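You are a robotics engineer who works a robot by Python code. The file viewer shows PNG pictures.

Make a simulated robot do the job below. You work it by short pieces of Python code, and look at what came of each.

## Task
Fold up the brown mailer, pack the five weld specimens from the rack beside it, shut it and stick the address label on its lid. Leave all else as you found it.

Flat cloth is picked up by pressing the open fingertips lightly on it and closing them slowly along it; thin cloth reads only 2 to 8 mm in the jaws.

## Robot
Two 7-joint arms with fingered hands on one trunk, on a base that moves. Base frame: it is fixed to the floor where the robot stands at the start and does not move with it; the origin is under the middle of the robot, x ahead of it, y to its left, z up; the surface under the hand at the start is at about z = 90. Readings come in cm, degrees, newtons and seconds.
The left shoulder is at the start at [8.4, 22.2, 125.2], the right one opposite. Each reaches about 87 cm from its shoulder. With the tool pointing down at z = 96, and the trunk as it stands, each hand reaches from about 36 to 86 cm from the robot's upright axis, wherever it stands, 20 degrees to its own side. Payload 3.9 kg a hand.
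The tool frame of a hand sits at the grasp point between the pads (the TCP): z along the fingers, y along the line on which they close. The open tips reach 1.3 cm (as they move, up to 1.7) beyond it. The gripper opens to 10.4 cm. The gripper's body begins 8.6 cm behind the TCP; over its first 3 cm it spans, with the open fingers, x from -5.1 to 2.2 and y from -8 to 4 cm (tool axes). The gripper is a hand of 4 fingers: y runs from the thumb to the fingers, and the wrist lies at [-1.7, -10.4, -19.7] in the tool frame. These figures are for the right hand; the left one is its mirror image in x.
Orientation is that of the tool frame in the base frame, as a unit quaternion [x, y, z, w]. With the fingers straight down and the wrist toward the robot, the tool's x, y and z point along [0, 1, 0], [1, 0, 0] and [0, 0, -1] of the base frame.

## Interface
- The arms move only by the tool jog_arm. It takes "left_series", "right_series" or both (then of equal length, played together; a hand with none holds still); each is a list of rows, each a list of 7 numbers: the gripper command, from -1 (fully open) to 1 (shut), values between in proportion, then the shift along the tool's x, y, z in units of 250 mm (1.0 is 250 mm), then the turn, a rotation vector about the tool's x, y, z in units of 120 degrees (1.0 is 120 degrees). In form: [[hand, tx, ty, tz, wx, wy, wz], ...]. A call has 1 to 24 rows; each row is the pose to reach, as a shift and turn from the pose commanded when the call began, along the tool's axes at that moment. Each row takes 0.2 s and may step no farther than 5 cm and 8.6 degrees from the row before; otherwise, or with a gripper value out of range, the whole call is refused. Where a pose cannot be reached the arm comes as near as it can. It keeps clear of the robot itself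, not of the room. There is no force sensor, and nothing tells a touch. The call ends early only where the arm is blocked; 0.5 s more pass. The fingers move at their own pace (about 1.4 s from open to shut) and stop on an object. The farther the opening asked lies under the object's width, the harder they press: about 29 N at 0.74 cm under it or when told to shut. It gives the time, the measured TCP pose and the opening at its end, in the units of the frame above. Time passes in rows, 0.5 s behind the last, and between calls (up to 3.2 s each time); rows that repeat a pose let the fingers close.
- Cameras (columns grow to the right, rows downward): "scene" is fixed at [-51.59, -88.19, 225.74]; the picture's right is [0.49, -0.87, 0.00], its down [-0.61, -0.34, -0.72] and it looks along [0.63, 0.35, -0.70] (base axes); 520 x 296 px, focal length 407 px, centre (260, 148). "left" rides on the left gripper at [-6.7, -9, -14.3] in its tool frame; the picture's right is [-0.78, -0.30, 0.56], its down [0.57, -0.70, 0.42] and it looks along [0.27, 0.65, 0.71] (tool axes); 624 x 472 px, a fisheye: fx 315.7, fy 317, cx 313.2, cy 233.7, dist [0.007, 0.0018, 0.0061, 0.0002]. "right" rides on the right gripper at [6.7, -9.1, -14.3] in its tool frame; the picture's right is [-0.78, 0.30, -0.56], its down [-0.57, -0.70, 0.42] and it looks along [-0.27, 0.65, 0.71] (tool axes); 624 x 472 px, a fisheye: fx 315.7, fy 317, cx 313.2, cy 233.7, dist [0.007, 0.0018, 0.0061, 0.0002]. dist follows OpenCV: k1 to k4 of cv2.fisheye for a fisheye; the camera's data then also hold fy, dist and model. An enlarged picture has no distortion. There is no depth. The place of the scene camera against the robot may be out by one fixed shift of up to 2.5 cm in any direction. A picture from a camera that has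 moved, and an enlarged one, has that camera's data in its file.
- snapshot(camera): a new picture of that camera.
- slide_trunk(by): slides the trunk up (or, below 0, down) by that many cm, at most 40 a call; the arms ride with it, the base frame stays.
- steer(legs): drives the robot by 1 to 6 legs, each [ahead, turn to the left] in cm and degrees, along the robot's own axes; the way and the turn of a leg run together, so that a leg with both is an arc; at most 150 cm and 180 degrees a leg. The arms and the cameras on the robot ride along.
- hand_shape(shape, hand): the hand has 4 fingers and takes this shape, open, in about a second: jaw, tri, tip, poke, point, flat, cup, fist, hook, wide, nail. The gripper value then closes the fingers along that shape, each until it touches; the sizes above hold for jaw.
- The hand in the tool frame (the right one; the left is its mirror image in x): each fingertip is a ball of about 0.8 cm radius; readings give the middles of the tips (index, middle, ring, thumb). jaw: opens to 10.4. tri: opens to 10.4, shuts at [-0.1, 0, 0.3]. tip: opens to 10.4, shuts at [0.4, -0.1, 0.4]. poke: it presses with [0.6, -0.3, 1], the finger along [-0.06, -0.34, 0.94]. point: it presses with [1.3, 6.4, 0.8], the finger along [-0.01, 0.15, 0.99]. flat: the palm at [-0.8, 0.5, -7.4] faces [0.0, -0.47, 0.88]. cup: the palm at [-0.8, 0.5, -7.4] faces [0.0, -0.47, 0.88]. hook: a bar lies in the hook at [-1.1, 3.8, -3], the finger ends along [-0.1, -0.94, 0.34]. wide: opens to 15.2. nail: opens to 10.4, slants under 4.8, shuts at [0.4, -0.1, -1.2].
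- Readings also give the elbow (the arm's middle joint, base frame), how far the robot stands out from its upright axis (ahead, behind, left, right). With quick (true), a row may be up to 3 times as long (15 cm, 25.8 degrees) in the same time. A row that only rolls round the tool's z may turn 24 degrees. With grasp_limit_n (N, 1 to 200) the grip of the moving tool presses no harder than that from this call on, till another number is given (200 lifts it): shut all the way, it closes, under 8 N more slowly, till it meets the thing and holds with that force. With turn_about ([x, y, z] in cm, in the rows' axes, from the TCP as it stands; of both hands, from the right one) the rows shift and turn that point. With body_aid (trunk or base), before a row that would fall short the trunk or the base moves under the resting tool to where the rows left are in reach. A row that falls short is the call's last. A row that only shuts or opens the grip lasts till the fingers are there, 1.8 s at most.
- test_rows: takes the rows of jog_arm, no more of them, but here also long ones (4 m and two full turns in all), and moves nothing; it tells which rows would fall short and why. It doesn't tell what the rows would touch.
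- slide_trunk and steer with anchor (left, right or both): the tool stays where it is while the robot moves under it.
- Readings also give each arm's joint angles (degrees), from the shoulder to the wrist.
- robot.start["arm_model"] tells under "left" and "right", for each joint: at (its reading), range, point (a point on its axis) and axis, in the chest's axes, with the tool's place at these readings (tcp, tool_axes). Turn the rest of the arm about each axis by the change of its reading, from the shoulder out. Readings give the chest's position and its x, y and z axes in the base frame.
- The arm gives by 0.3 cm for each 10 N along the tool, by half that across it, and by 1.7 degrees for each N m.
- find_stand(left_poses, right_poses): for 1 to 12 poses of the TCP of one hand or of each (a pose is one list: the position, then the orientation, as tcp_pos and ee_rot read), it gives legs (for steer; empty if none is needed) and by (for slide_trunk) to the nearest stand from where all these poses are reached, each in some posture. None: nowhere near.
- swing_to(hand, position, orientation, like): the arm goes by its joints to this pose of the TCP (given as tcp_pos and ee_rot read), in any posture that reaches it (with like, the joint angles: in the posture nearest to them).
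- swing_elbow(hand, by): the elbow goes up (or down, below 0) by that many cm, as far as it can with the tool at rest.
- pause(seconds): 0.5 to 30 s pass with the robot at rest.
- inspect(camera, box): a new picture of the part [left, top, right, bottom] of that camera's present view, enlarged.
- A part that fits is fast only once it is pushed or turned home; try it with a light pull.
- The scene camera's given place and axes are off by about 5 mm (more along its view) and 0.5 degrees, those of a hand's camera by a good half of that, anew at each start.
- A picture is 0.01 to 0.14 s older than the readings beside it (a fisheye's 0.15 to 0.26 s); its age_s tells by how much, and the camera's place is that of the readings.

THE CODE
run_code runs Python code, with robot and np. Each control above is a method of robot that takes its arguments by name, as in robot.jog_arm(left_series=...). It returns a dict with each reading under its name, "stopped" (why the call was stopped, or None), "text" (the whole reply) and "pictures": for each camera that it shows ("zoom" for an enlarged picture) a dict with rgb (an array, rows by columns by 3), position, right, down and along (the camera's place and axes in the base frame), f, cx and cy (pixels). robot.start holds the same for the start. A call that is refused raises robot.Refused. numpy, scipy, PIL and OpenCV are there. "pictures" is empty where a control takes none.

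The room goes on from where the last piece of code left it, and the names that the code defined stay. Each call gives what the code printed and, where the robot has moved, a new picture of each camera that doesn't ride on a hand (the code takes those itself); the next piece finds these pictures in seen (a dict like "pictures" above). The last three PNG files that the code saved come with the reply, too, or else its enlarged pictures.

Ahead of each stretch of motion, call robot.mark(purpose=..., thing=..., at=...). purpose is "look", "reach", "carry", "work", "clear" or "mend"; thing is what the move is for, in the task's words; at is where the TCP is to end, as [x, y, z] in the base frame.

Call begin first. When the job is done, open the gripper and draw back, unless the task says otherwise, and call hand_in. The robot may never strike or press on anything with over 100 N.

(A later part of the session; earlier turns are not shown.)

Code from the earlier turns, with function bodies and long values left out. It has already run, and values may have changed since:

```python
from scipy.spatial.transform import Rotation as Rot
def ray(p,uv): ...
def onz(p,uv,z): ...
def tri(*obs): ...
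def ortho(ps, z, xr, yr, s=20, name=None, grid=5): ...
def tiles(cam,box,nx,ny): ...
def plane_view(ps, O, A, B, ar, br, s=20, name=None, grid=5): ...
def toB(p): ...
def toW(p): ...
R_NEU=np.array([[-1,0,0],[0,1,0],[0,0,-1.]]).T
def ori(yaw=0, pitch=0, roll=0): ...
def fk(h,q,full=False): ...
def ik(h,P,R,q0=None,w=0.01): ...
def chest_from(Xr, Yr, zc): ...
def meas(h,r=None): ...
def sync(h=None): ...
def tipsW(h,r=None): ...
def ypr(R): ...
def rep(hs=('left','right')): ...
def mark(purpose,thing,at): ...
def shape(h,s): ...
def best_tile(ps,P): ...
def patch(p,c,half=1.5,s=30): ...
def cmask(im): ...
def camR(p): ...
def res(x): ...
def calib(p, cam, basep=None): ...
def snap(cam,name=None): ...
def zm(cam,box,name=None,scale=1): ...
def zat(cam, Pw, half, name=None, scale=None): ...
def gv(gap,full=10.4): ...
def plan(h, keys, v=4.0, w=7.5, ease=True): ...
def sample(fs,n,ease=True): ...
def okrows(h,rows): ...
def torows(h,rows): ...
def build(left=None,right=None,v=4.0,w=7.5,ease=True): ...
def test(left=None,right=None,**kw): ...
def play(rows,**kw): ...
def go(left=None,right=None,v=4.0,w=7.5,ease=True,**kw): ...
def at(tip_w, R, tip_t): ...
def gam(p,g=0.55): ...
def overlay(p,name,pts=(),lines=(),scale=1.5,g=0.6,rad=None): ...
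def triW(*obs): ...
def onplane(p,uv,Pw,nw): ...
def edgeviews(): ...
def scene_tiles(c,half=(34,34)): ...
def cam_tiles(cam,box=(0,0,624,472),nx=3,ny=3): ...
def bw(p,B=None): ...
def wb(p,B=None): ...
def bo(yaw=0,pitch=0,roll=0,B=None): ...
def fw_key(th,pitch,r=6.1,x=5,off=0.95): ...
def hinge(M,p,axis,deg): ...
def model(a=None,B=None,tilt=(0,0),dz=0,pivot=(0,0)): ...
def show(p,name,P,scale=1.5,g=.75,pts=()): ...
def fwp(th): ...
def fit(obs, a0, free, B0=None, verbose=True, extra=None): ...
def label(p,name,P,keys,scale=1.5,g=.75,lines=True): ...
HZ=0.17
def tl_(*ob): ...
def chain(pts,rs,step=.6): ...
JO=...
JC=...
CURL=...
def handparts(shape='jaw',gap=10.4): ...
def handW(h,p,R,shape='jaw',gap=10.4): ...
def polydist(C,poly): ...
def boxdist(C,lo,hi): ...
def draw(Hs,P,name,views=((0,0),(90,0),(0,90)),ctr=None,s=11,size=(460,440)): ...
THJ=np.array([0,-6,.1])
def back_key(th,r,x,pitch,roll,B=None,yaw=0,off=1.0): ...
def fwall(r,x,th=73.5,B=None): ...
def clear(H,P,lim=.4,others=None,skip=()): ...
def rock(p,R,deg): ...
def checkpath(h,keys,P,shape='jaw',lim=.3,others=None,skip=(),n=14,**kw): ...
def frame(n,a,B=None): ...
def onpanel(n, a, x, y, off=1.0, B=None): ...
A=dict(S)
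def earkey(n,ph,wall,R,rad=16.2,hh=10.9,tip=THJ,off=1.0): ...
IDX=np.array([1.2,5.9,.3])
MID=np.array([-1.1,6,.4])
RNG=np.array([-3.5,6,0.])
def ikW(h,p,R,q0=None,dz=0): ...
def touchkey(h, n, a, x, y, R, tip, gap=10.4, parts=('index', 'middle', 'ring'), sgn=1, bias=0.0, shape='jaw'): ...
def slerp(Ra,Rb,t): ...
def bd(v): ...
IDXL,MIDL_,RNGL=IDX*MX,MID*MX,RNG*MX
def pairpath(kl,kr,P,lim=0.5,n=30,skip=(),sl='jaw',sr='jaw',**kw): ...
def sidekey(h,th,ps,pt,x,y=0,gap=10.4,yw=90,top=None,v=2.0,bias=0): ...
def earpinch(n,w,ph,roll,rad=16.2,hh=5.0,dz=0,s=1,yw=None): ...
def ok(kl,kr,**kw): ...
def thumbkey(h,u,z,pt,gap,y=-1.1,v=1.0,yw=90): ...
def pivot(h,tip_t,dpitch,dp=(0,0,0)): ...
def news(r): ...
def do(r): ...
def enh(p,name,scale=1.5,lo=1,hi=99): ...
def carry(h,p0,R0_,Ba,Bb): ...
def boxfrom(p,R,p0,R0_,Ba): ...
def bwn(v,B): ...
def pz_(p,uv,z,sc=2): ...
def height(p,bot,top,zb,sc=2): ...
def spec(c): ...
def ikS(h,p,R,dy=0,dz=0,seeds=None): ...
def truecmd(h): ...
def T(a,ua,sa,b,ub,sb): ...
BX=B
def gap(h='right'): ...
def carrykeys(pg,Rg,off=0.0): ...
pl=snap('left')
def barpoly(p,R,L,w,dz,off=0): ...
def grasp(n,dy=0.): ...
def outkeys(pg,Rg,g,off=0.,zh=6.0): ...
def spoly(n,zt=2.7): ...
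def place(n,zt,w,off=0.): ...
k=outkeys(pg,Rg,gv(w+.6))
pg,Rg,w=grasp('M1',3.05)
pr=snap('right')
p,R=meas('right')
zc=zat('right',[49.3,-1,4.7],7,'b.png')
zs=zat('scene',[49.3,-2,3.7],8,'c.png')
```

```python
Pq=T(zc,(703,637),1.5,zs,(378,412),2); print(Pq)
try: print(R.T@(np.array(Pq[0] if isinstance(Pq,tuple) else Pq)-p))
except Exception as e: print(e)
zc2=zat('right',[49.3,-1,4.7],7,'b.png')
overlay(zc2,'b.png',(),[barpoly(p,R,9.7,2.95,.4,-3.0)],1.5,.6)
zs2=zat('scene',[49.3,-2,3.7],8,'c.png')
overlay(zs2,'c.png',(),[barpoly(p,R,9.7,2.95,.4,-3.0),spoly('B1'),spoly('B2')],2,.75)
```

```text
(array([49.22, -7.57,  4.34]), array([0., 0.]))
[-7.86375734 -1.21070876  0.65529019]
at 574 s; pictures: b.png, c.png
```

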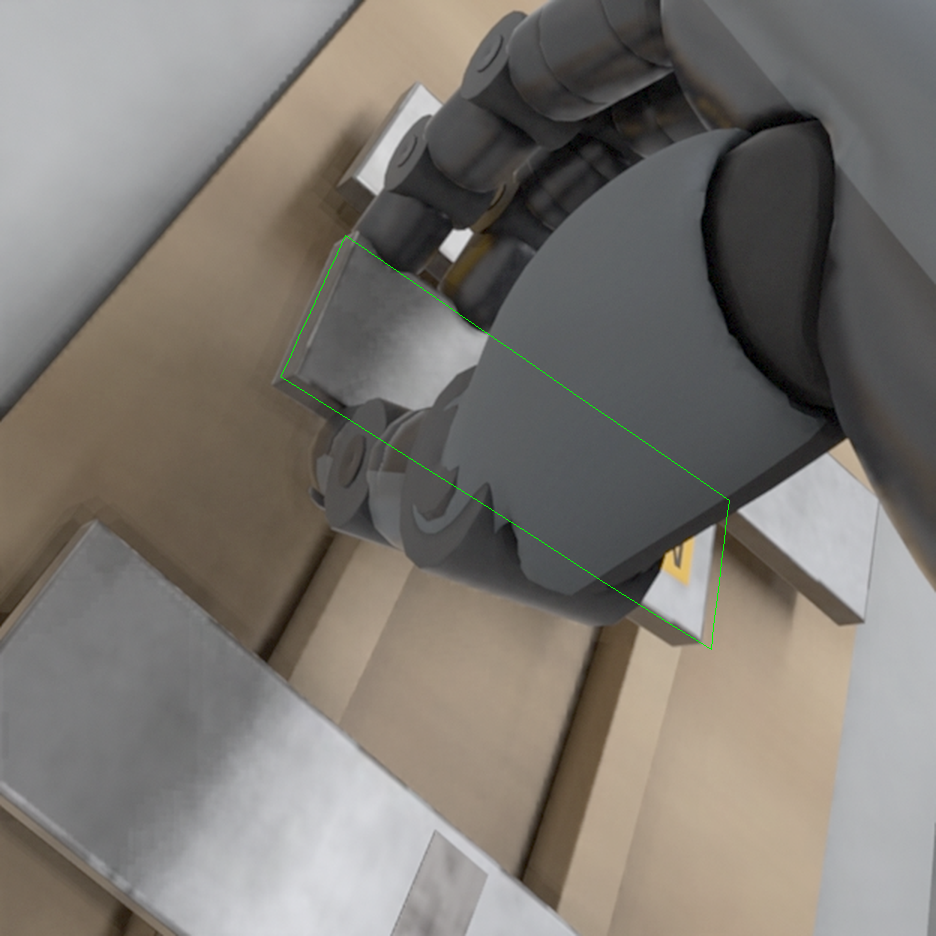

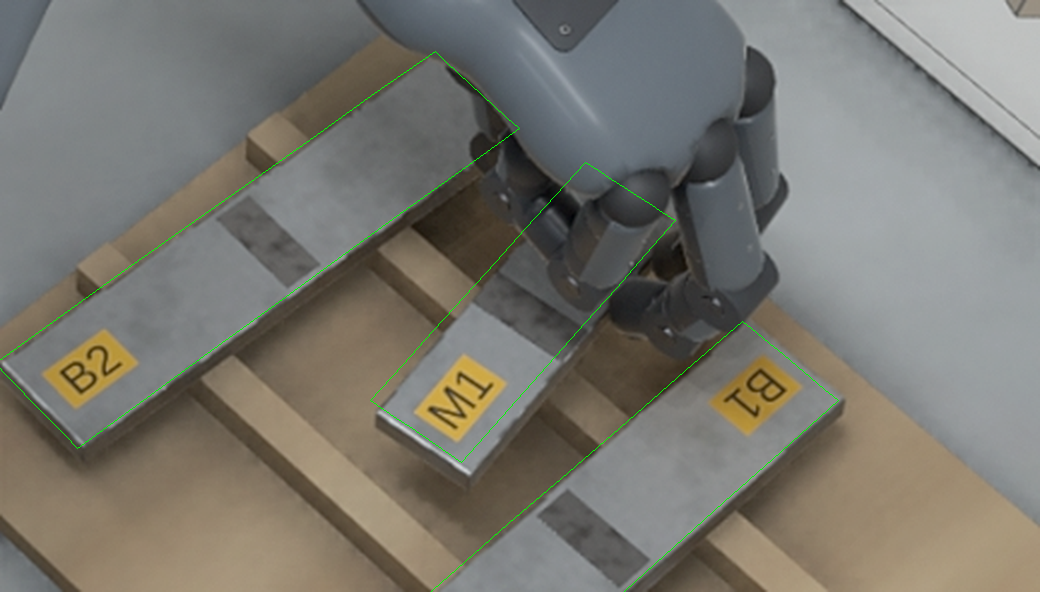

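```python
k=carrykeys(pg,Rg,-3.0); k[0]=(pg+[0,0,4.2],Rg,1,2.5); k[1]=(np.array([k[1][0][0],-3.0,9.8]),k[1][1],1)
k[2]=(np.array([k[2][0][0]+2,-6.0,12.0]),k[2][1],1)
checkpath('right',k,model(A),lim=.5,n=40,skip=('rack',))
ok(None,k)
mark('carry','weld specimen M1',k[-1][0])
go(None,k,v=3.5)
rep(['right'])
p,R=meas('right'); pr=snap('right')
overlay(pr,'a.png',(),[barpoly(p,R,9.7,2.95,.4,-3.0)]+list(model(A).values()),1.5,.75)
pl=snap('left'); overlay(pl,'b.png',(),[barpoly(p,R,9.7,2.95,.4,-3.0)],1.5,.75)
```

```text
right tcp [ 4.15 -5.74 11.18] ypr [ 1.5 -0.1 -0.2] dev [-0.11  0.03 -0.12] 0.3 gap 2.27 tri
   tips(tool) [[0.87, 2.06, 0.4], [-1.09, 2.1, 0.38], [-3.07, -0.48, -6.49], [0.03, -1.91, 0.28]] 
   tips(W) [[3.23, -3.7, 10.77], [5.19, -3.61, 10.8], [7.21, -6.12, 17.68], [4.17, -7.65, 10.9]] 
   q [53.6, 31.3, -59.1, 110.0, 27.4, -91.8, 73.6] elbow [ 37. -30.  22.]
at 578 s; pictures: scene, a.png, b.png
```

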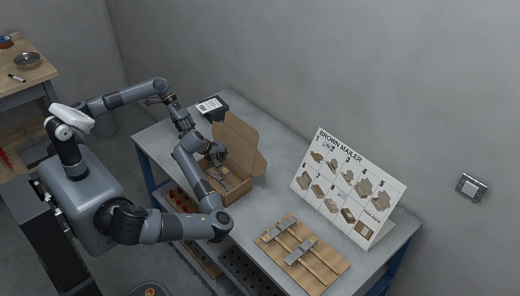

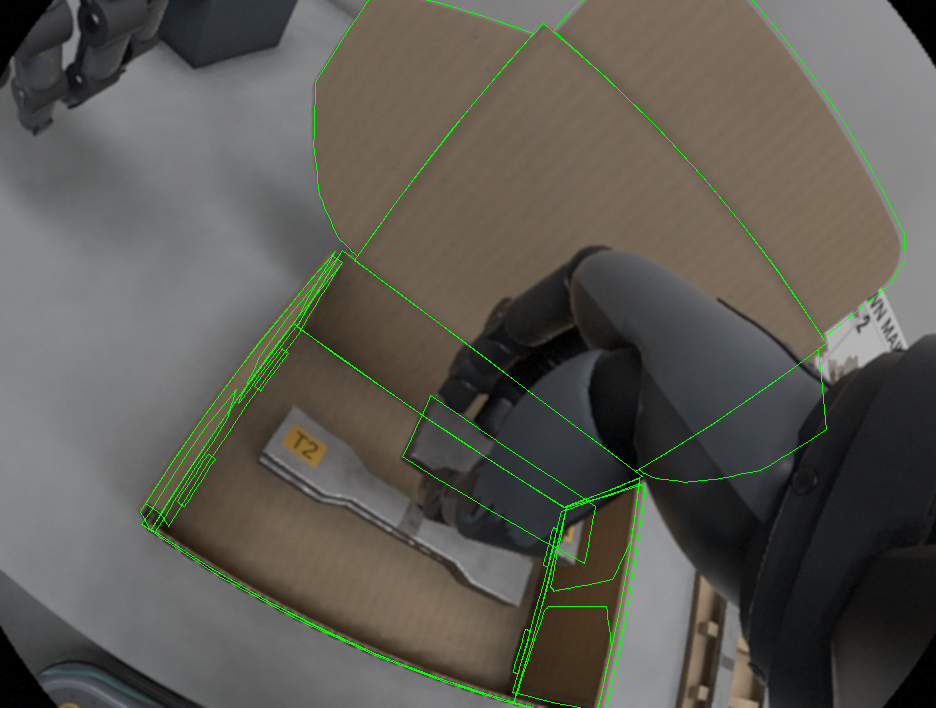

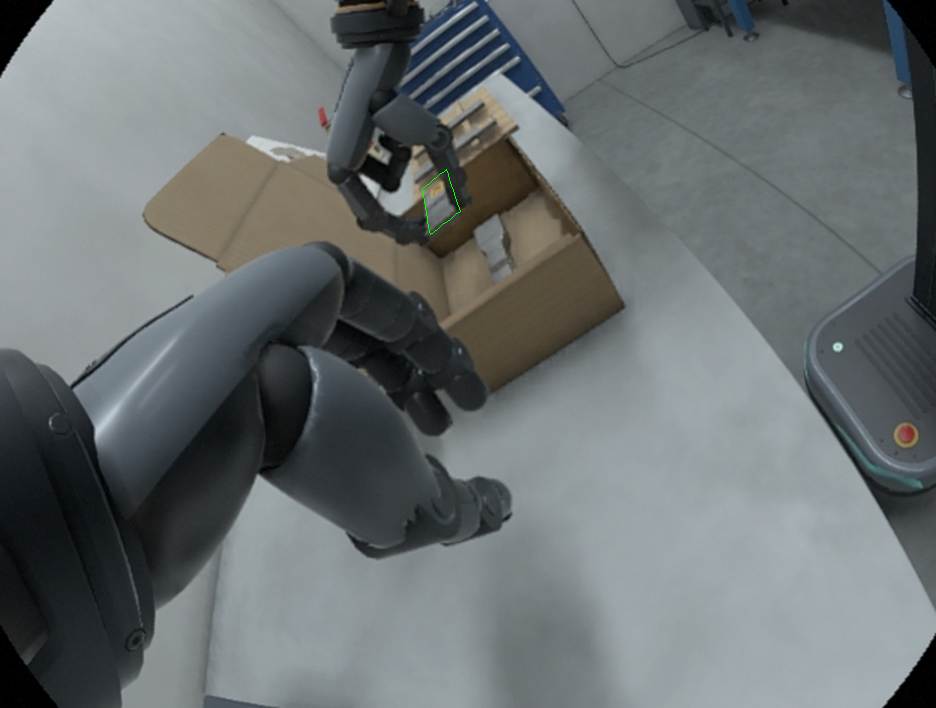

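```python
place('M1',3.15,2.85,-3.0)
pr=snap('right'); show(pr,'b.png',{})
pg,Rg,w=grasp('B2'); print(pg)
k=outkeys(pg,Rg,gv(w+1.2),off=-3.0)
checkpath('right',k,model(A),lim=.5,n=40,skip=('rack',))
ok(None,k+[(pg,Rg)])
mark('reach','weld specimen B2',np.r_[pg[:2],6])
go(None,k)
rep(['right'])
pr=snap('right'); overlay(pr,'a.png',(),[spoly(n) for n in ('B1','B2')],1.5,.75)
zs=zat('scene',bw([0,0,3]),12,'c.png')
```

```text
right tcp [ 4.33 -5.59  3.1 ] ypr [ 1.5 -0.1 -0.1] dev [ 0.07  0.18 -0.05] 0.2 gap 2.27 tri
   tips(tool) [[0.87, 2.06, 0.4], [-1.09, 2.1, 0.38], [-3.07, -0.48, -6.49], [0.03, -1.91, 0.28]] 
   tips(W) [[3.4, -3.56, 2.7], [5.36, -3.46, 2.72], [7.4, -5.98, 9.6], [4.35, -7.5, 2.82]] 
   q [48.1, 30.4, -65.4, 104.4, 20.1, -82.8, 75.9] elbow [ 38. -32.  19.]
right tcp [ 4.33 -5.59  3.09] ypr [ 1.5 -0.1 -0.1] dev [ 0.07  0.18 -0.06] 0.2 gap 3.77 tri
   tips(tool) [[0.89, 2.68, 0.42], [-1.19, 2.69, 0.35], [-2.99, -0.7, -5.6], [-0.04, -2.82, 0.31]] 
   tips(W) [[3.36, -2.94, 2.67], [5.44, -2.87, 2.74], [7.32, -6.21, 8.7], [4.44, -8.41, 2.78]] 
   q [48.1, 30.4, -65.4, 104.4, 20.1, -82.8, 75.9] elbow [ 38. -32.  19.]
[42.65418757 -5.27008772  2.8       ]
right tcp [42.69 -5.4   5.87] ypr [-92.4   0.3   0.2] dev [ 0.04 -0.13 -0.13] 0.4 gap 4.42 tri
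   tips(tool) [[1.06, 3.18, 0.46], [-1.09, 3.11, 0.45], [-3.01, -0.76, -5.42], [-0.04, -3.1, 0.31]] 
   tips(W) [[45.91, -4.47, 5.43], [45.75, -6.62, 5.43], [41.77, -8.39, 11.28], [39.59, -5.31, 5.54]] 
   q [42.1, 59.0, -49.3, 100.1, 42.4, -113.2, 130.9] elbow [ 50. -37.  25.]
at 585 s; pictures: scene, b.png, a.png, c.png
```

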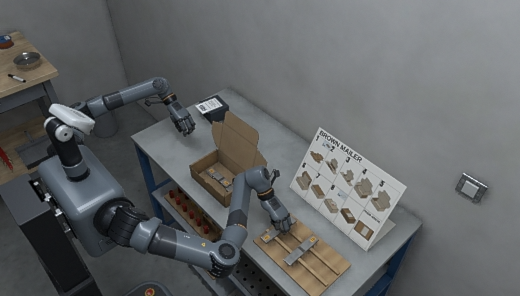

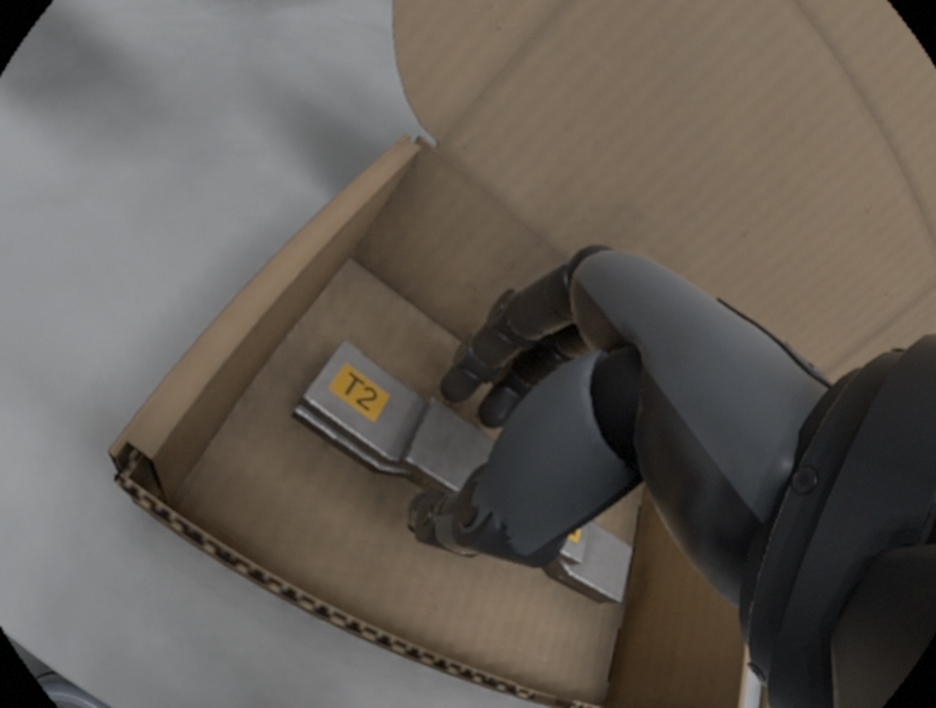

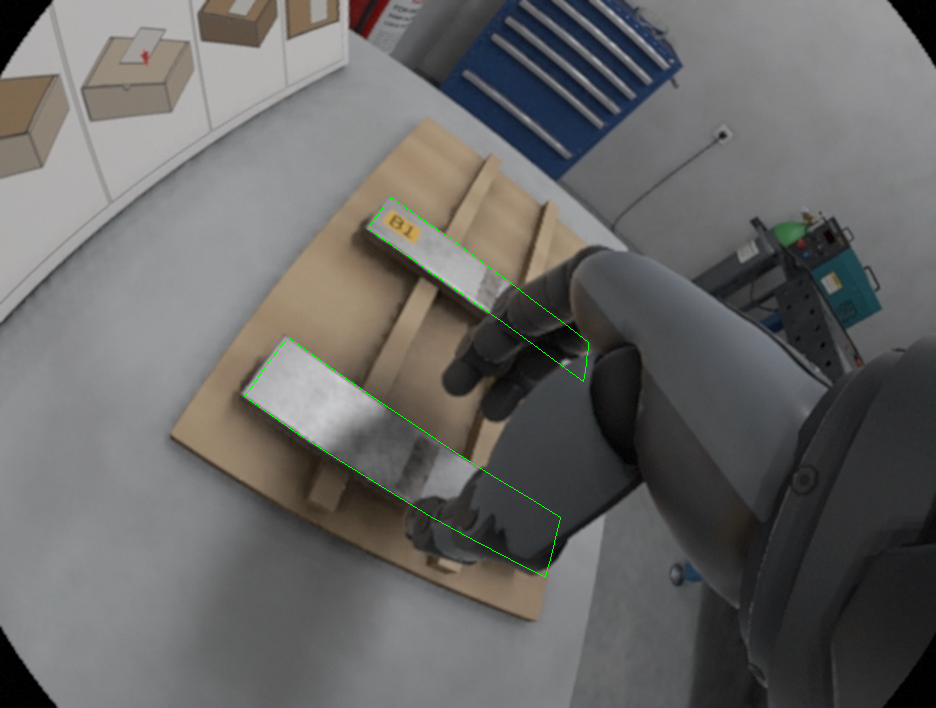

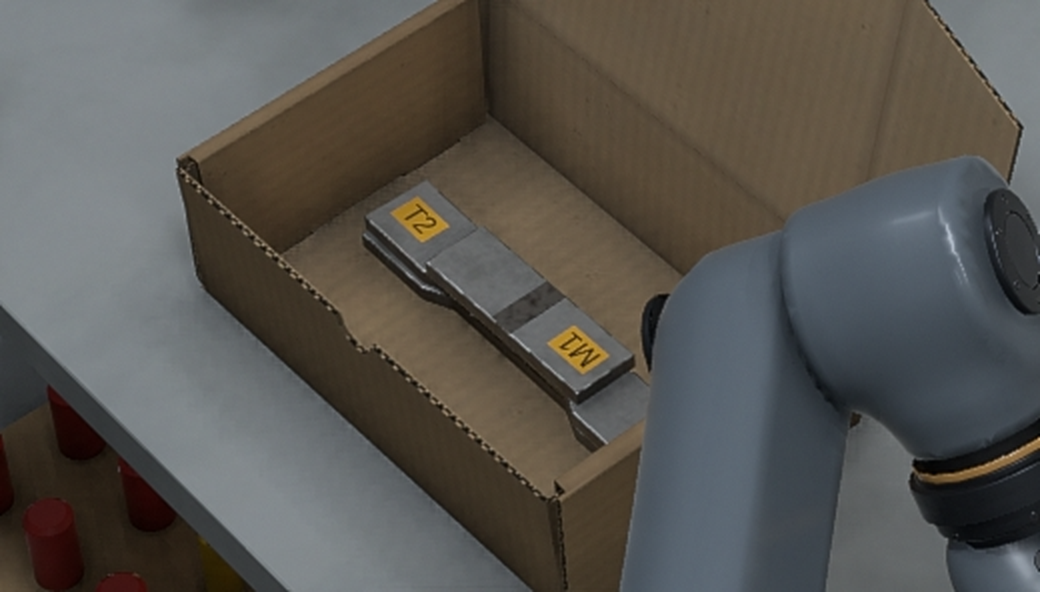

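```python
mark('reach','weld specimen B2',pg)
go(None,[(pg,Rg,None,1.6)])
go(None,[(pg,Rg,1)])
rep(['right'])
assert 2.6<gap('right')<3.7
k=carrykeys(pg,Rg,0.)
k[1]=(np.array([pg[0]-4,-6.0,10.8]),k[1][1],1); k[2]=(np.array([k[2][0][0]+1,-6.5,12.0]),k[2][1],1)
checkpath('right',k,model(A),lim=.5,n=40,skip=('rack',))
f,l=plan('right',k); Pm=model(A)
def barpts(p,R,L=16,w=3.4): return np.array([p+R@[x,y,dz] for x in np.linspace(-L/2,L/2,17) for y in (-w/2,w/2) for dz in (.1,.9)])
print(min(min(np.min(polydist(barpts(*f(t)[:2]),poly)) for poly in Pm.values()) for t in np.linspace(0,1,60)))
ok(None,k)
mark('carry','weld specimen B2',k[-1][0])
go(None,k)
rep(['right'])
p,R=meas('right'); pr=snap('right')
overlay(pr,'a.png',(),[barpoly(p,R,16,3.4,.1,-.1)]+list(model(A).values()),1.5,.75)
```

```text
right tcp [42.77 -5.3   2.68] ypr [-92.4   0.3   0.3] dev [ 0.12 -0.03 -0.12] 0.4 gap 2.69 tri
   tips(tool) [[0.83, 2.19, 0.37], [-1.1, 2.22, 0.29], [-2.98, -0.65, -6.16], [-0.1, -2.18, 0.25]] 
   tips(W) [[45.0, -4.56, 2.33], [44.94, -6.49, 2.4], [41.96, -8.28, 8.82], [40.59, -5.31, 2.42]] 
   q [40.4, 57.1, -51.1, 97.5, 39.9, -110.0, 131.5] elbow [ 49. -37.  24.]
2.858794084326819
right tcp [ 7.36 -5.72 11.3 ] ypr [ 1.5  0.1 -0.5] dev [ 0.1  -0.02 -0.  ] 0.5 gap 2.59 tri
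   tips(tool) [[0.92, 2.24, 0.4], [-1.1, 2.22, 0.29], [-2.98, -0.47, -6.45], [0.0, -2.24, 0.22]] 
   tips(W) [[6.38, -3.5, 10.9], [8.4, -3.47, 11.02], [10.29, -6.12, 17.77], [7.41, -7.96, 11.08]] 
   q [59.1, 42.3, -65.3, 115.3, 34.3, -86.3, 79.2] elbow [ 41. -29.  26.]
at 592 s; pictures: scene, a.png
```

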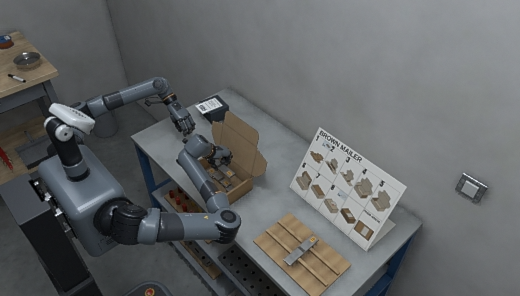

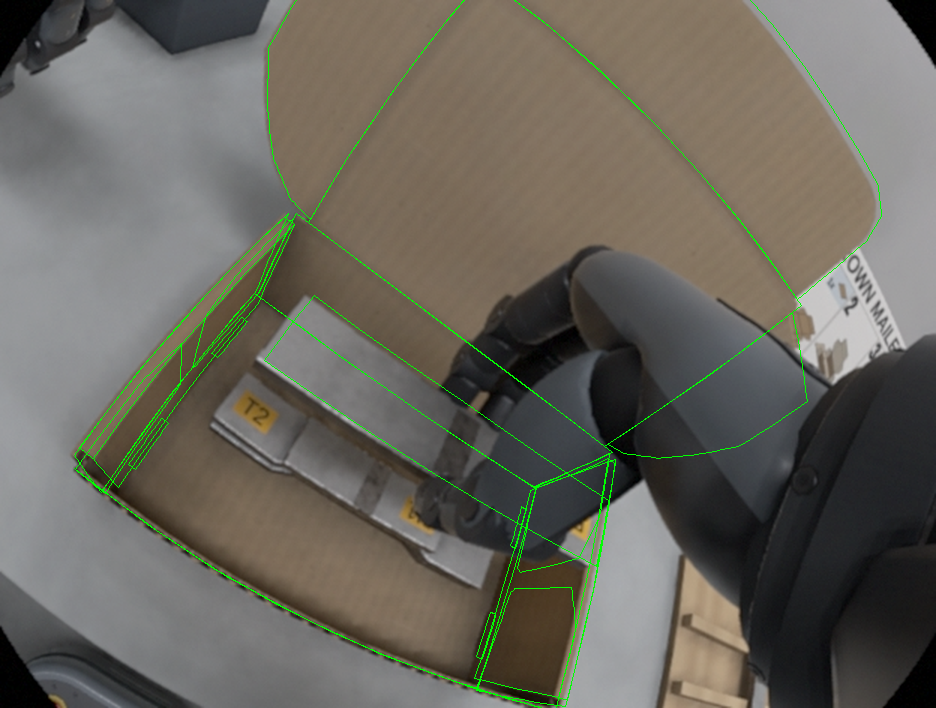

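```python
place('B2',3.45,3.2)
pr=snap('right'); show(pr,'b.png',{})
pg,Rg,w=grasp('B1'); print(pg)
k=outkeys(pg,Rg,gv(w+1.2))
checkpath('right',k,model(A),lim=.5,n=40,skip=('rack',))
ok(None,k+[(pg,Rg)])
mark('reach','weld specimen B1',np.r_[pg[:2],6])
go(None,k)
rep(['right'])
pr=snap('right'); overlay(pr,'a.png',(),[spoly(n) for n in ('B1',)],1.5,.75)
zs=zat('scene',bw([0,0,3]),12,'c.png')
```

```text
right tcp [ 7.15 -5.66  3.52] ypr [ 1.3  0.2 -0.3] dev [-0.11  0.04  0.07] 0.4 gap 2.59 tri
   tips(tool) [[0.92, 2.24, 0.4], [-1.1, 2.22, 0.29], [-2.98, -0.47, -6.45], [0.0, -2.21, 0.26]] 
   tips(W) [[6.18, -3.44, 3.12], [8.2, -3.42, 3.24], [10.1, -6.09, 9.98], [7.2, -7.87, 3.25]] 
   q [53.9, 40.0, -71.7, 109.4, 25.8, -78.6, 81.7] elbow [ 41. -31.  23.]
right tcp [ 7.19 -5.72  3.39] ypr [ 1.3  0.2 -0.3] dev [-0.07 -0.02 -0.06] 0.4 gap 4.23 tri
   tips(tool) [[0.89, 2.83, 0.38], [-1.03, 2.86, 0.4], [-2.94, -0.74, -5.49], [0.02, -3.06, 0.33]] 
   tips(W) [[6.24, -2.91, 3.02], [8.15, -2.84, 3.01], [10.12, -6.42, 8.89], [7.24, -8.78, 3.05]] 
   q [53.8, 40.0, -71.7, 109.5, 25.8, -78.6, 81.7] elbow [ 41. -31.  23.]
[54.89825476 -5.35001523  2.8       ]
right tcp [54.8  -5.38  6.  ] ypr [-89.    0.1   0.1] dev [-0.1  -0.03  0.  ] 0.2 gap 4.53 tri
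   tips(tool) [[1.03, 3.09, 0.43], [-1.1, 3.0, 0.4], [-3.01, -0.66, -5.4], [-0.03, -3.1, 0.31]] 
   tips(W) [[57.87, -4.29, 5.58], [57.82, -6.43, 5.6], [54.18, -8.41, 11.39], [51.7, -5.46, 5.68]] 
   q [38.6, 72.0, -49.1, 94.7, 45.3, -97.0, 118.4] elbow [ 53. -42.  29.]
at 598 s; pictures: scene, b.png, a.png, c.png
```

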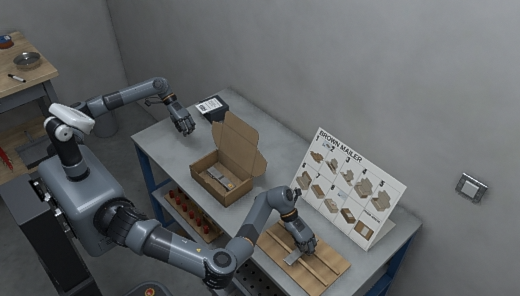

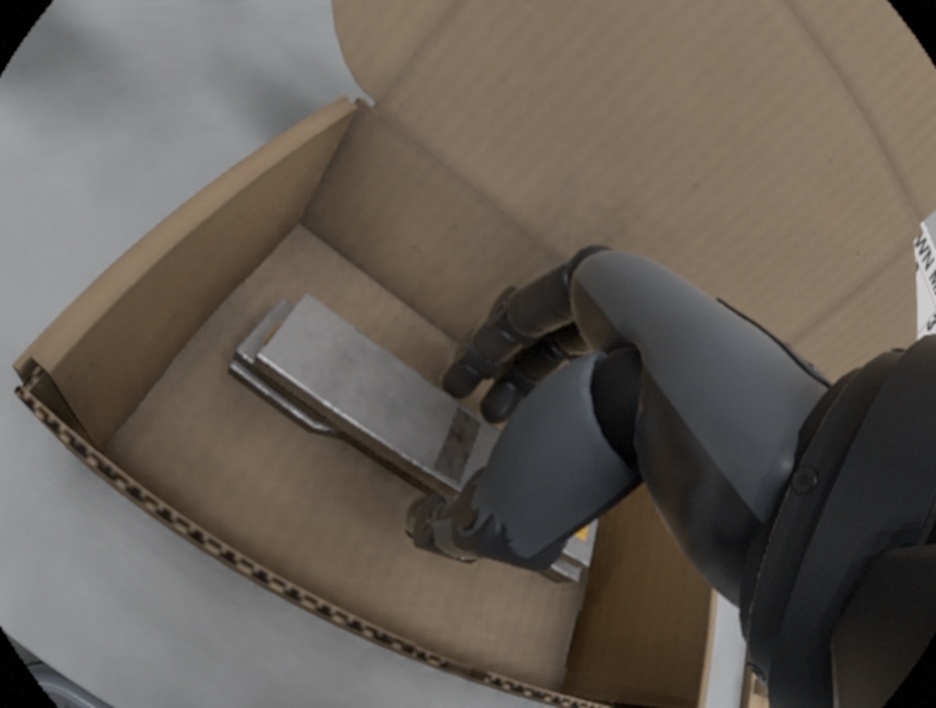

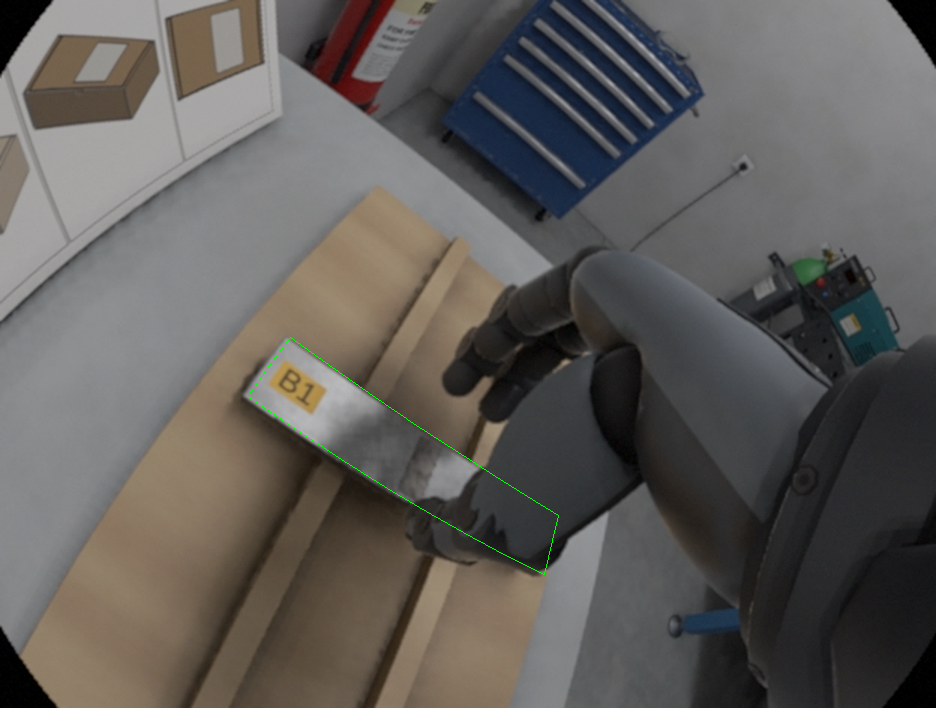

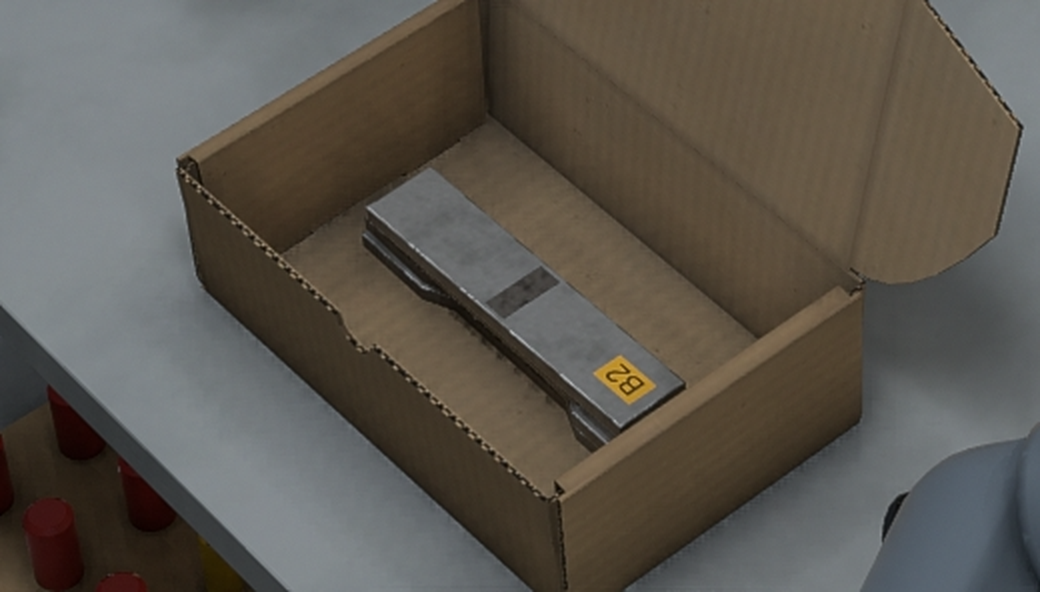

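```python
mark('reach','weld specimen B1',pg)
go(None,[(pg,Rg,None,1.6)])
go(None,[(pg,Rg,1)])
rep(['right'])
assert 2.5<gap('right')<3.7
k=carrykeys(pg,Rg,0.)
checkpath('right',k,model(A),lim=.5,n=40,skip=('rack',))
ok(None,k)
mark('carry','weld specimen B1',k[-1][0])
go(None,k)
rep(['right'])
p,R=meas('right'); pr=snap('right')
overlay(pr,'a.png',(),[barpoly(p,R,16,3.4,.1,-.1)]+list(model(A).values()),1.5,.75)
```

```text
right tcp [55.01 -5.44  2.8 ] ypr [-89.    0.2   0.1] dev [ 0.11 -0.09 -0.  ] 0.3 gap 2.68 tri
   tips(tool) [[0.87, 2.1, 0.47], [-1.11, 2.19, 0.25], [-2.98, -0.67, -6.24], [-0.08, -2.33, 0.27]] 
   tips(W) [[57.1, -4.54, 2.34], [57.22, -6.52, 2.56], [54.37, -8.45, 9.03], [52.69, -5.56, 2.52]] 
   q [37.5, 69.9, -51.8, 92.2, 43.2, -93.6, 119.9] elbow [ 53. -41.  28.]
right tcp [ 7.3  -5.76 11.21] ypr [ 1.1  0.2 -0.1] dev [ 0.05 -0.06 -0.09] 0.3 gap 2.67 tri
   tips(tool) [[0.87, 2.1, 0.47], [-1.11, 2.19, 0.25], [-3.0, -0.48, -6.3], [-0.08, -2.14, 0.23]] 
   tips(W) [[6.39, -3.67, 10.74], [8.37, -3.54, 10.97], [10.3, -6.2, 17.52], [7.43, -7.89, 10.97]] 
   q [59.3, 42.6, -65.8, 115.2, 34.5, -85.7, 79.7] elbow [ 41. -30.  27.]
at 605 s; pictures: scene, a.png
```

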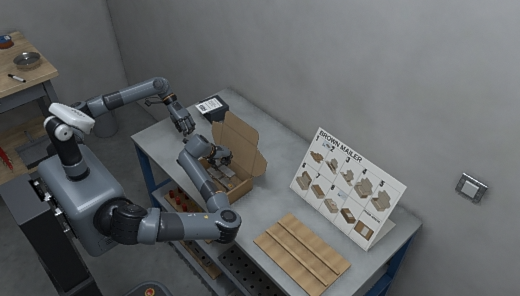

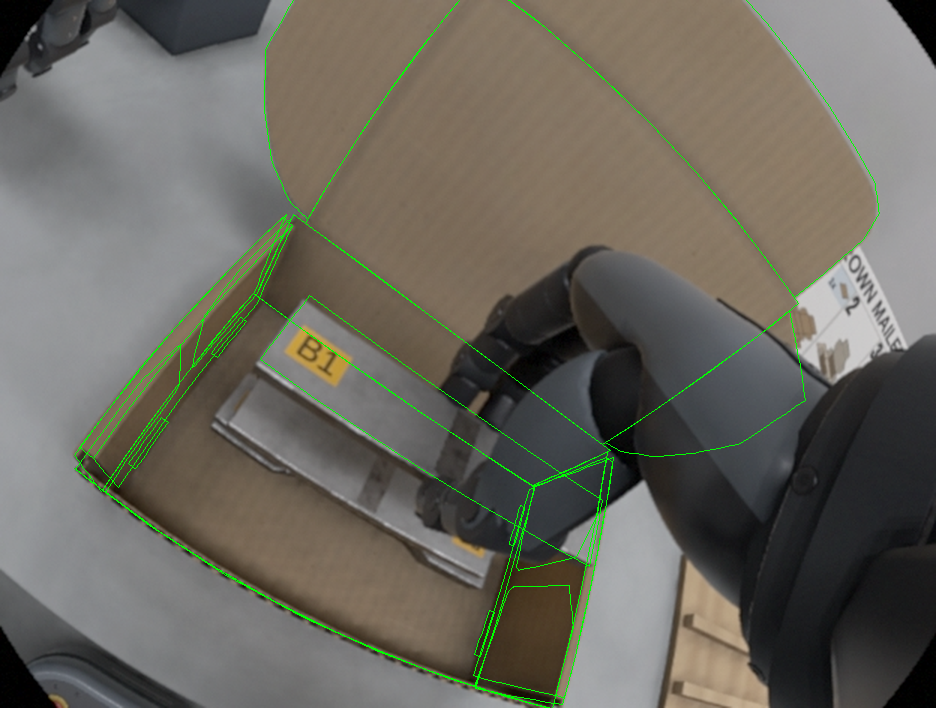

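```python
place('B1',4.35,3.2)
pr=snap('right'); show(pr,'b.png',{})
print(IDX,MID,RNG,THJ,IDXL,MIDL_,RNGL,HZ)
```

```text
right tcp [ 7.35 -5.53  4.25] ypr [ 1.1  0.3 -0.1] dev [ 0.1   0.17 -0.1 ] 0.4 gap 2.6 tri
   tips(tool) [[0.89, 2.12, 0.38], [-1.06, 2.11, 0.33], [-2.97, -0.36, -6.47], [0.13, -2.35, 0.17]] 
   tips(W) [[6.42, -3.42, 3.88], [8.37, -3.4, 3.93], [10.32, -5.87, 10.72], [7.27, -7.88, 4.07]] 
   q [54.6, 40.5, -71.6, 110.1, 26.8, -79.0, 82.0] elbow [ 41. -31.  24.]
right tcp [ 7.38 -5.69  4.22] ypr [ 1.1  0.2 -0.1] dev [ 0.12  0.01 -0.13] 0.3 gap 4.27 tri
   tips(tool) [[0.9, 2.97, 0.39], [-1.12, 2.85, 0.46], [-2.95, -0.67, -5.44], [-0.08, -2.99, 0.24]] 
   tips(W) [[6.42, -2.74, 3.84], [8.44, -2.82, 3.77], [10.33, -6.32, 9.66], [7.52, -8.68, 3.97]] 
   q [54.5, 40.6, -71.6, 110.2, 26.8, -78.9, 81.9] elbow [ 41. -31.  24.]
[1.2 5.9 0.3] [-1.1  6.   0.4] [-3.5  6.   0. ] [ 0.  -6.   0.1] [-1.2  5.9  0.3] [1.1 6.  0.4] [3.5 6.  0. ] 0.17
at 608 s; pictures: scene, b.png
```

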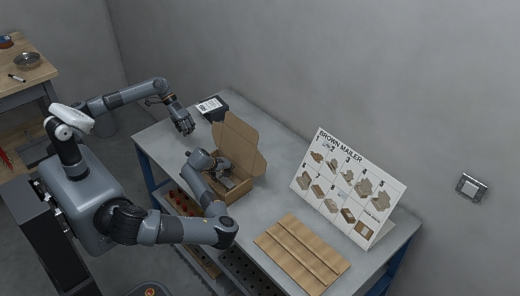

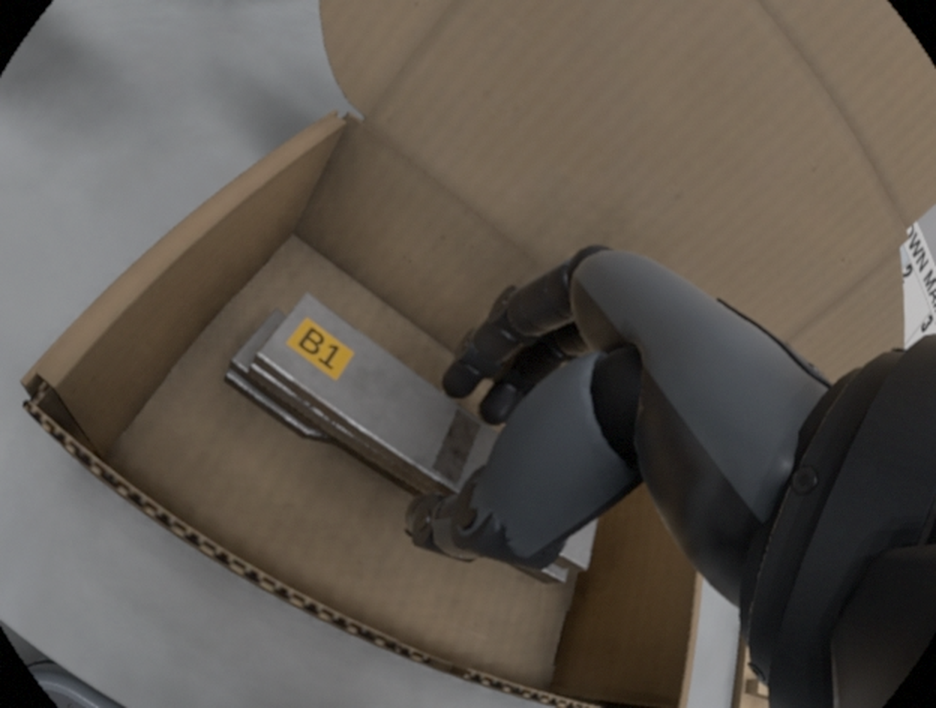

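```python
print(JC,JO,CURL)
_hp0=handparts
def handparts(shape='jaw',gap=10.4):
    if shape!='tri': return _hp0(shape,gap)
    H=_hp0('jaw',gap); H['ring']=_hp0('tip',gap)['ring']; return H
A0=dict(A)
def AA(al,th=0,fR=0,fL=0,back=None):
    a=dict(A0); 
    if back is not None: a['back']=back
    a['lid']=180-al-a['back']; a['tuck']=th; a['dustR']=fR; a['dustL']=fL; return a
def lidP(a,x,s,n): return onpanel('lid',a,x,14.95+s,-n)
def lidR(a,psi,roll,dp=0):
    al=180-a['back']-a['lid']; E=lambda ax,d:Rot.from_euler(ax,d,degrees=True).as_matrix()
    return E('z',BX['yaw'])@E('x',90-al+dp)@E('z',psi)@E('y',roll)@R_NEU
def IK(h,p,R,q0=None):
    q,e,m=ikW(h,p,R,q0); return q,'%s e%.1f m%d'%(np.round(q).astype(int).tolist(),e,m)
a=AA(103); print(np.round(wb(lidP(a,0,0,0)),2),np.round(wb(lidP(a,0,14.45,0)),2),np.round(wb(lidP(a,0,14.45,1)),2))
q=None
for al,x in ((103,-20),(103,-11.4),(88,-11.4),(78,-11.4)):
    a=AA(al); p=lidP(a,x,8.0,0); R=lidR(a,0,-80); q,s=IK('left',p,R,q); print(al,x,np.round(p,1),s,ikS('left',p,R),clear(handW('left',p,R,'jaw',1.2),model(a),1.0))
q=None; kk=[]
for th,pit in ((0,10),(20,10),(45,12),(70,18),(90,25),(110,35),(130,45)):
    a=AA(88,th); R=bo(0,pit,0); tip=np.array([0,2.95,.4]); p=touchkey('right','tuck',a,3,29.4+5.0,R,tip,4.3,('index','middle'),1,0,'tri'); kk.append((p,R,a))
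    q,s=IK('right',p,R,q); HL=handW('left',lidP(a,-11.4,8,0),lidR(a,0,-80),'jaw',1.2)
    print(th,np.round(wb(p),1),s,clear(handW('right',p,R,'tri',4.3),model(a),1.0,HL),'|',clear(HL,{'tuck':model(a)['tuck']},1.5))
draw([HL,handW('right',*kk[0][:2],'tri',4.3)],model(kk[0][2]),'a.png',ctr=bw([-5,3,18]),s=9)
draw([HL,handW('right',*kk[-1][:2],'tri',4.3)],model(kk[-1][2]),'b.png',ctr=bw([-5,3,18]),s=9)
print({k:[v['range'] for v in robot.start['arm_model']['right']['joints']] for k in ['r']} if 'joints' in robot.start['arm_model']['right'] else robot.start['arm_model']['right'].keys())
```

```text
{'index': [(1.4, 2.9, -7.9), (1.1, 3.0, -3.4), (0.85, 1.6, -1.2), (0.7, 0.8, 0.4)], 'middle': [(-0.95, 3.4, -8.2), (-1.05, 3.8, -3.3), (-1.1, 1.9, -1.1), (-1.1, 0.8, 0.4)], 'ring': [(-3.3, 3, -8), (-3.2, 3.4, -3.5), (-3.05, 1.8, -1.4), (-3, 0.8, 0)], 'thumb': [(1.2, -3, -9.4), (0.8, -3.1, -7.2), (0.4, -3.2, -4.6), (0.2, -1.9, -1.6), (0, -0.9, 0.3)]} {'index': [(1.4, 2.9, -7.9), (1.15, 4.8, -3.7), (1.1, 5.6, -1.3), (1.2, 5.9, 0.3)], 'middle': [(-0.95, 3.4, -8.2), (-1.05, 6.1, -4.1), (-1.1, 6.6, -1.3), (-1.1, 6, 0.4)], 'ring': [(-3.3, 3, -8), (-3.4, 5.4, -4.1), (-3.45, 6.1, -1.6), (-3.5, 6, 0)], 'thumb': [(1.2, -3, -9.4), (0.8, -3.8, -7.4), (0.4, -4.9, -5.1), (0.2, -5.8, -2.1), (0, -6, 0.1)]} {'middle': [(-0.95, 3.4, -8.2), (-1, 3.9, -3.4), (-1, 1.1, -3.3), (-1, -0.3, -4.6)], 'ring': [(-3.3, 3, -8), (-3.2, 3, -3.6), (-3, 0.3, -4), (-2.9, -0.75, -5.5)]}
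[-0.    7.98  7.65] [ 0.   11.23 21.73] [-0.   10.25 21.96]
103 -20 [-13.    3.4  15.4] [21, 33, 1, 92, 89, -59, 43] e0.0 m52 [21, 33, 1, 92, 89, -59, 43] e0.0 m52 
103 -11.4 [-4.4  3.6 15.4] [22, 31, -10, 97, 80, -50, 52] e0.0 m47 [22, 31, -10, 97, 80, -50, 52] e0.0 m47 index-lid 0.5; index-dustL 0.5; middle-lid 0.6; middle-dustL 0.5; ring-lid 0.9; ring-dustL 0.5; thumb-lid 0.6; thumb-dustL 0.6
88 -11.4 [-4.3  1.5 15.6] [16, 26, -6, 101, 83, -45, 34] e0.0 m42 [16, 26, -6, 101, 83, -45, 34] e0.0 m42 index-lid 0.5; index-dustL 0.5; middle-lid 0.6; middle-dustL 0.5; ring-lid 0.9; ring-dustL 0.5; thumb-lid 0.6; thumb-dustL 0.6
78 -11.4 [-4.3  0.1 15.5] [12, 22, -3, 103, 89, -44, 18] e0.0 m41 [12, 22, -3, 103, 89, -44, 18] e0.0 m41 index-lid 0.5; index-dustL 0.5; middle-lid 0.6; middle-dustL 0.5; ring-lid 0.9; ring-dustL 0.5; thumb-lid 0.6; thumb-dustL 0.6
0 [ 3.   5.3 27. ] [95, 60, -83, 117, 55, -72, 85] e0.0 m27 index-tuck 0.0; middle-tuck 0.1; ring-tuck 0.9 | 
20 [ 3.   3.5 27. ] [96, 62, -83, 121, 55, -73, 87] e0.0 m23 index-tuck 0.0; middle-tuck 0.1 | 
45 [ 3.   1.5 26. ] [92, 63, -82, 126, 50, -75, 91] e0.0 m17 index-tuck 0.0; middle-tuck 0.1 | 
70 [ 3.   0.1 24. ] [79, 61, -76, 131, 34, -81, 92] e0.0 m13 index-tuck 0.0; middle-tuck 0.0 | 
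90 [ 3.  -0.4 22. ] [25, 7, -35, 123, -19, -90, 37] e0.0 m20 index-tuck 0.0; middle-tuck 0.0 | 
110 [ 3.  -0.2 19.7] [16, 12, -39, 123, -30, -74, 44] e0.0 m20 index-tuck 0.1; middle-tuck 0.0 | 
130 [ 3.   0.8 17.6] [12, 18, -43, 119, -42, -61, 58] e0.0 m25 index-tuck 0.1; middle-tuck 0.0 | 
dict_keys(['at', 'range', 'point', 'axis', 'slides', 'tcp', 'tool_axes'])
at 608 s; pictures: a.png, b.png
```

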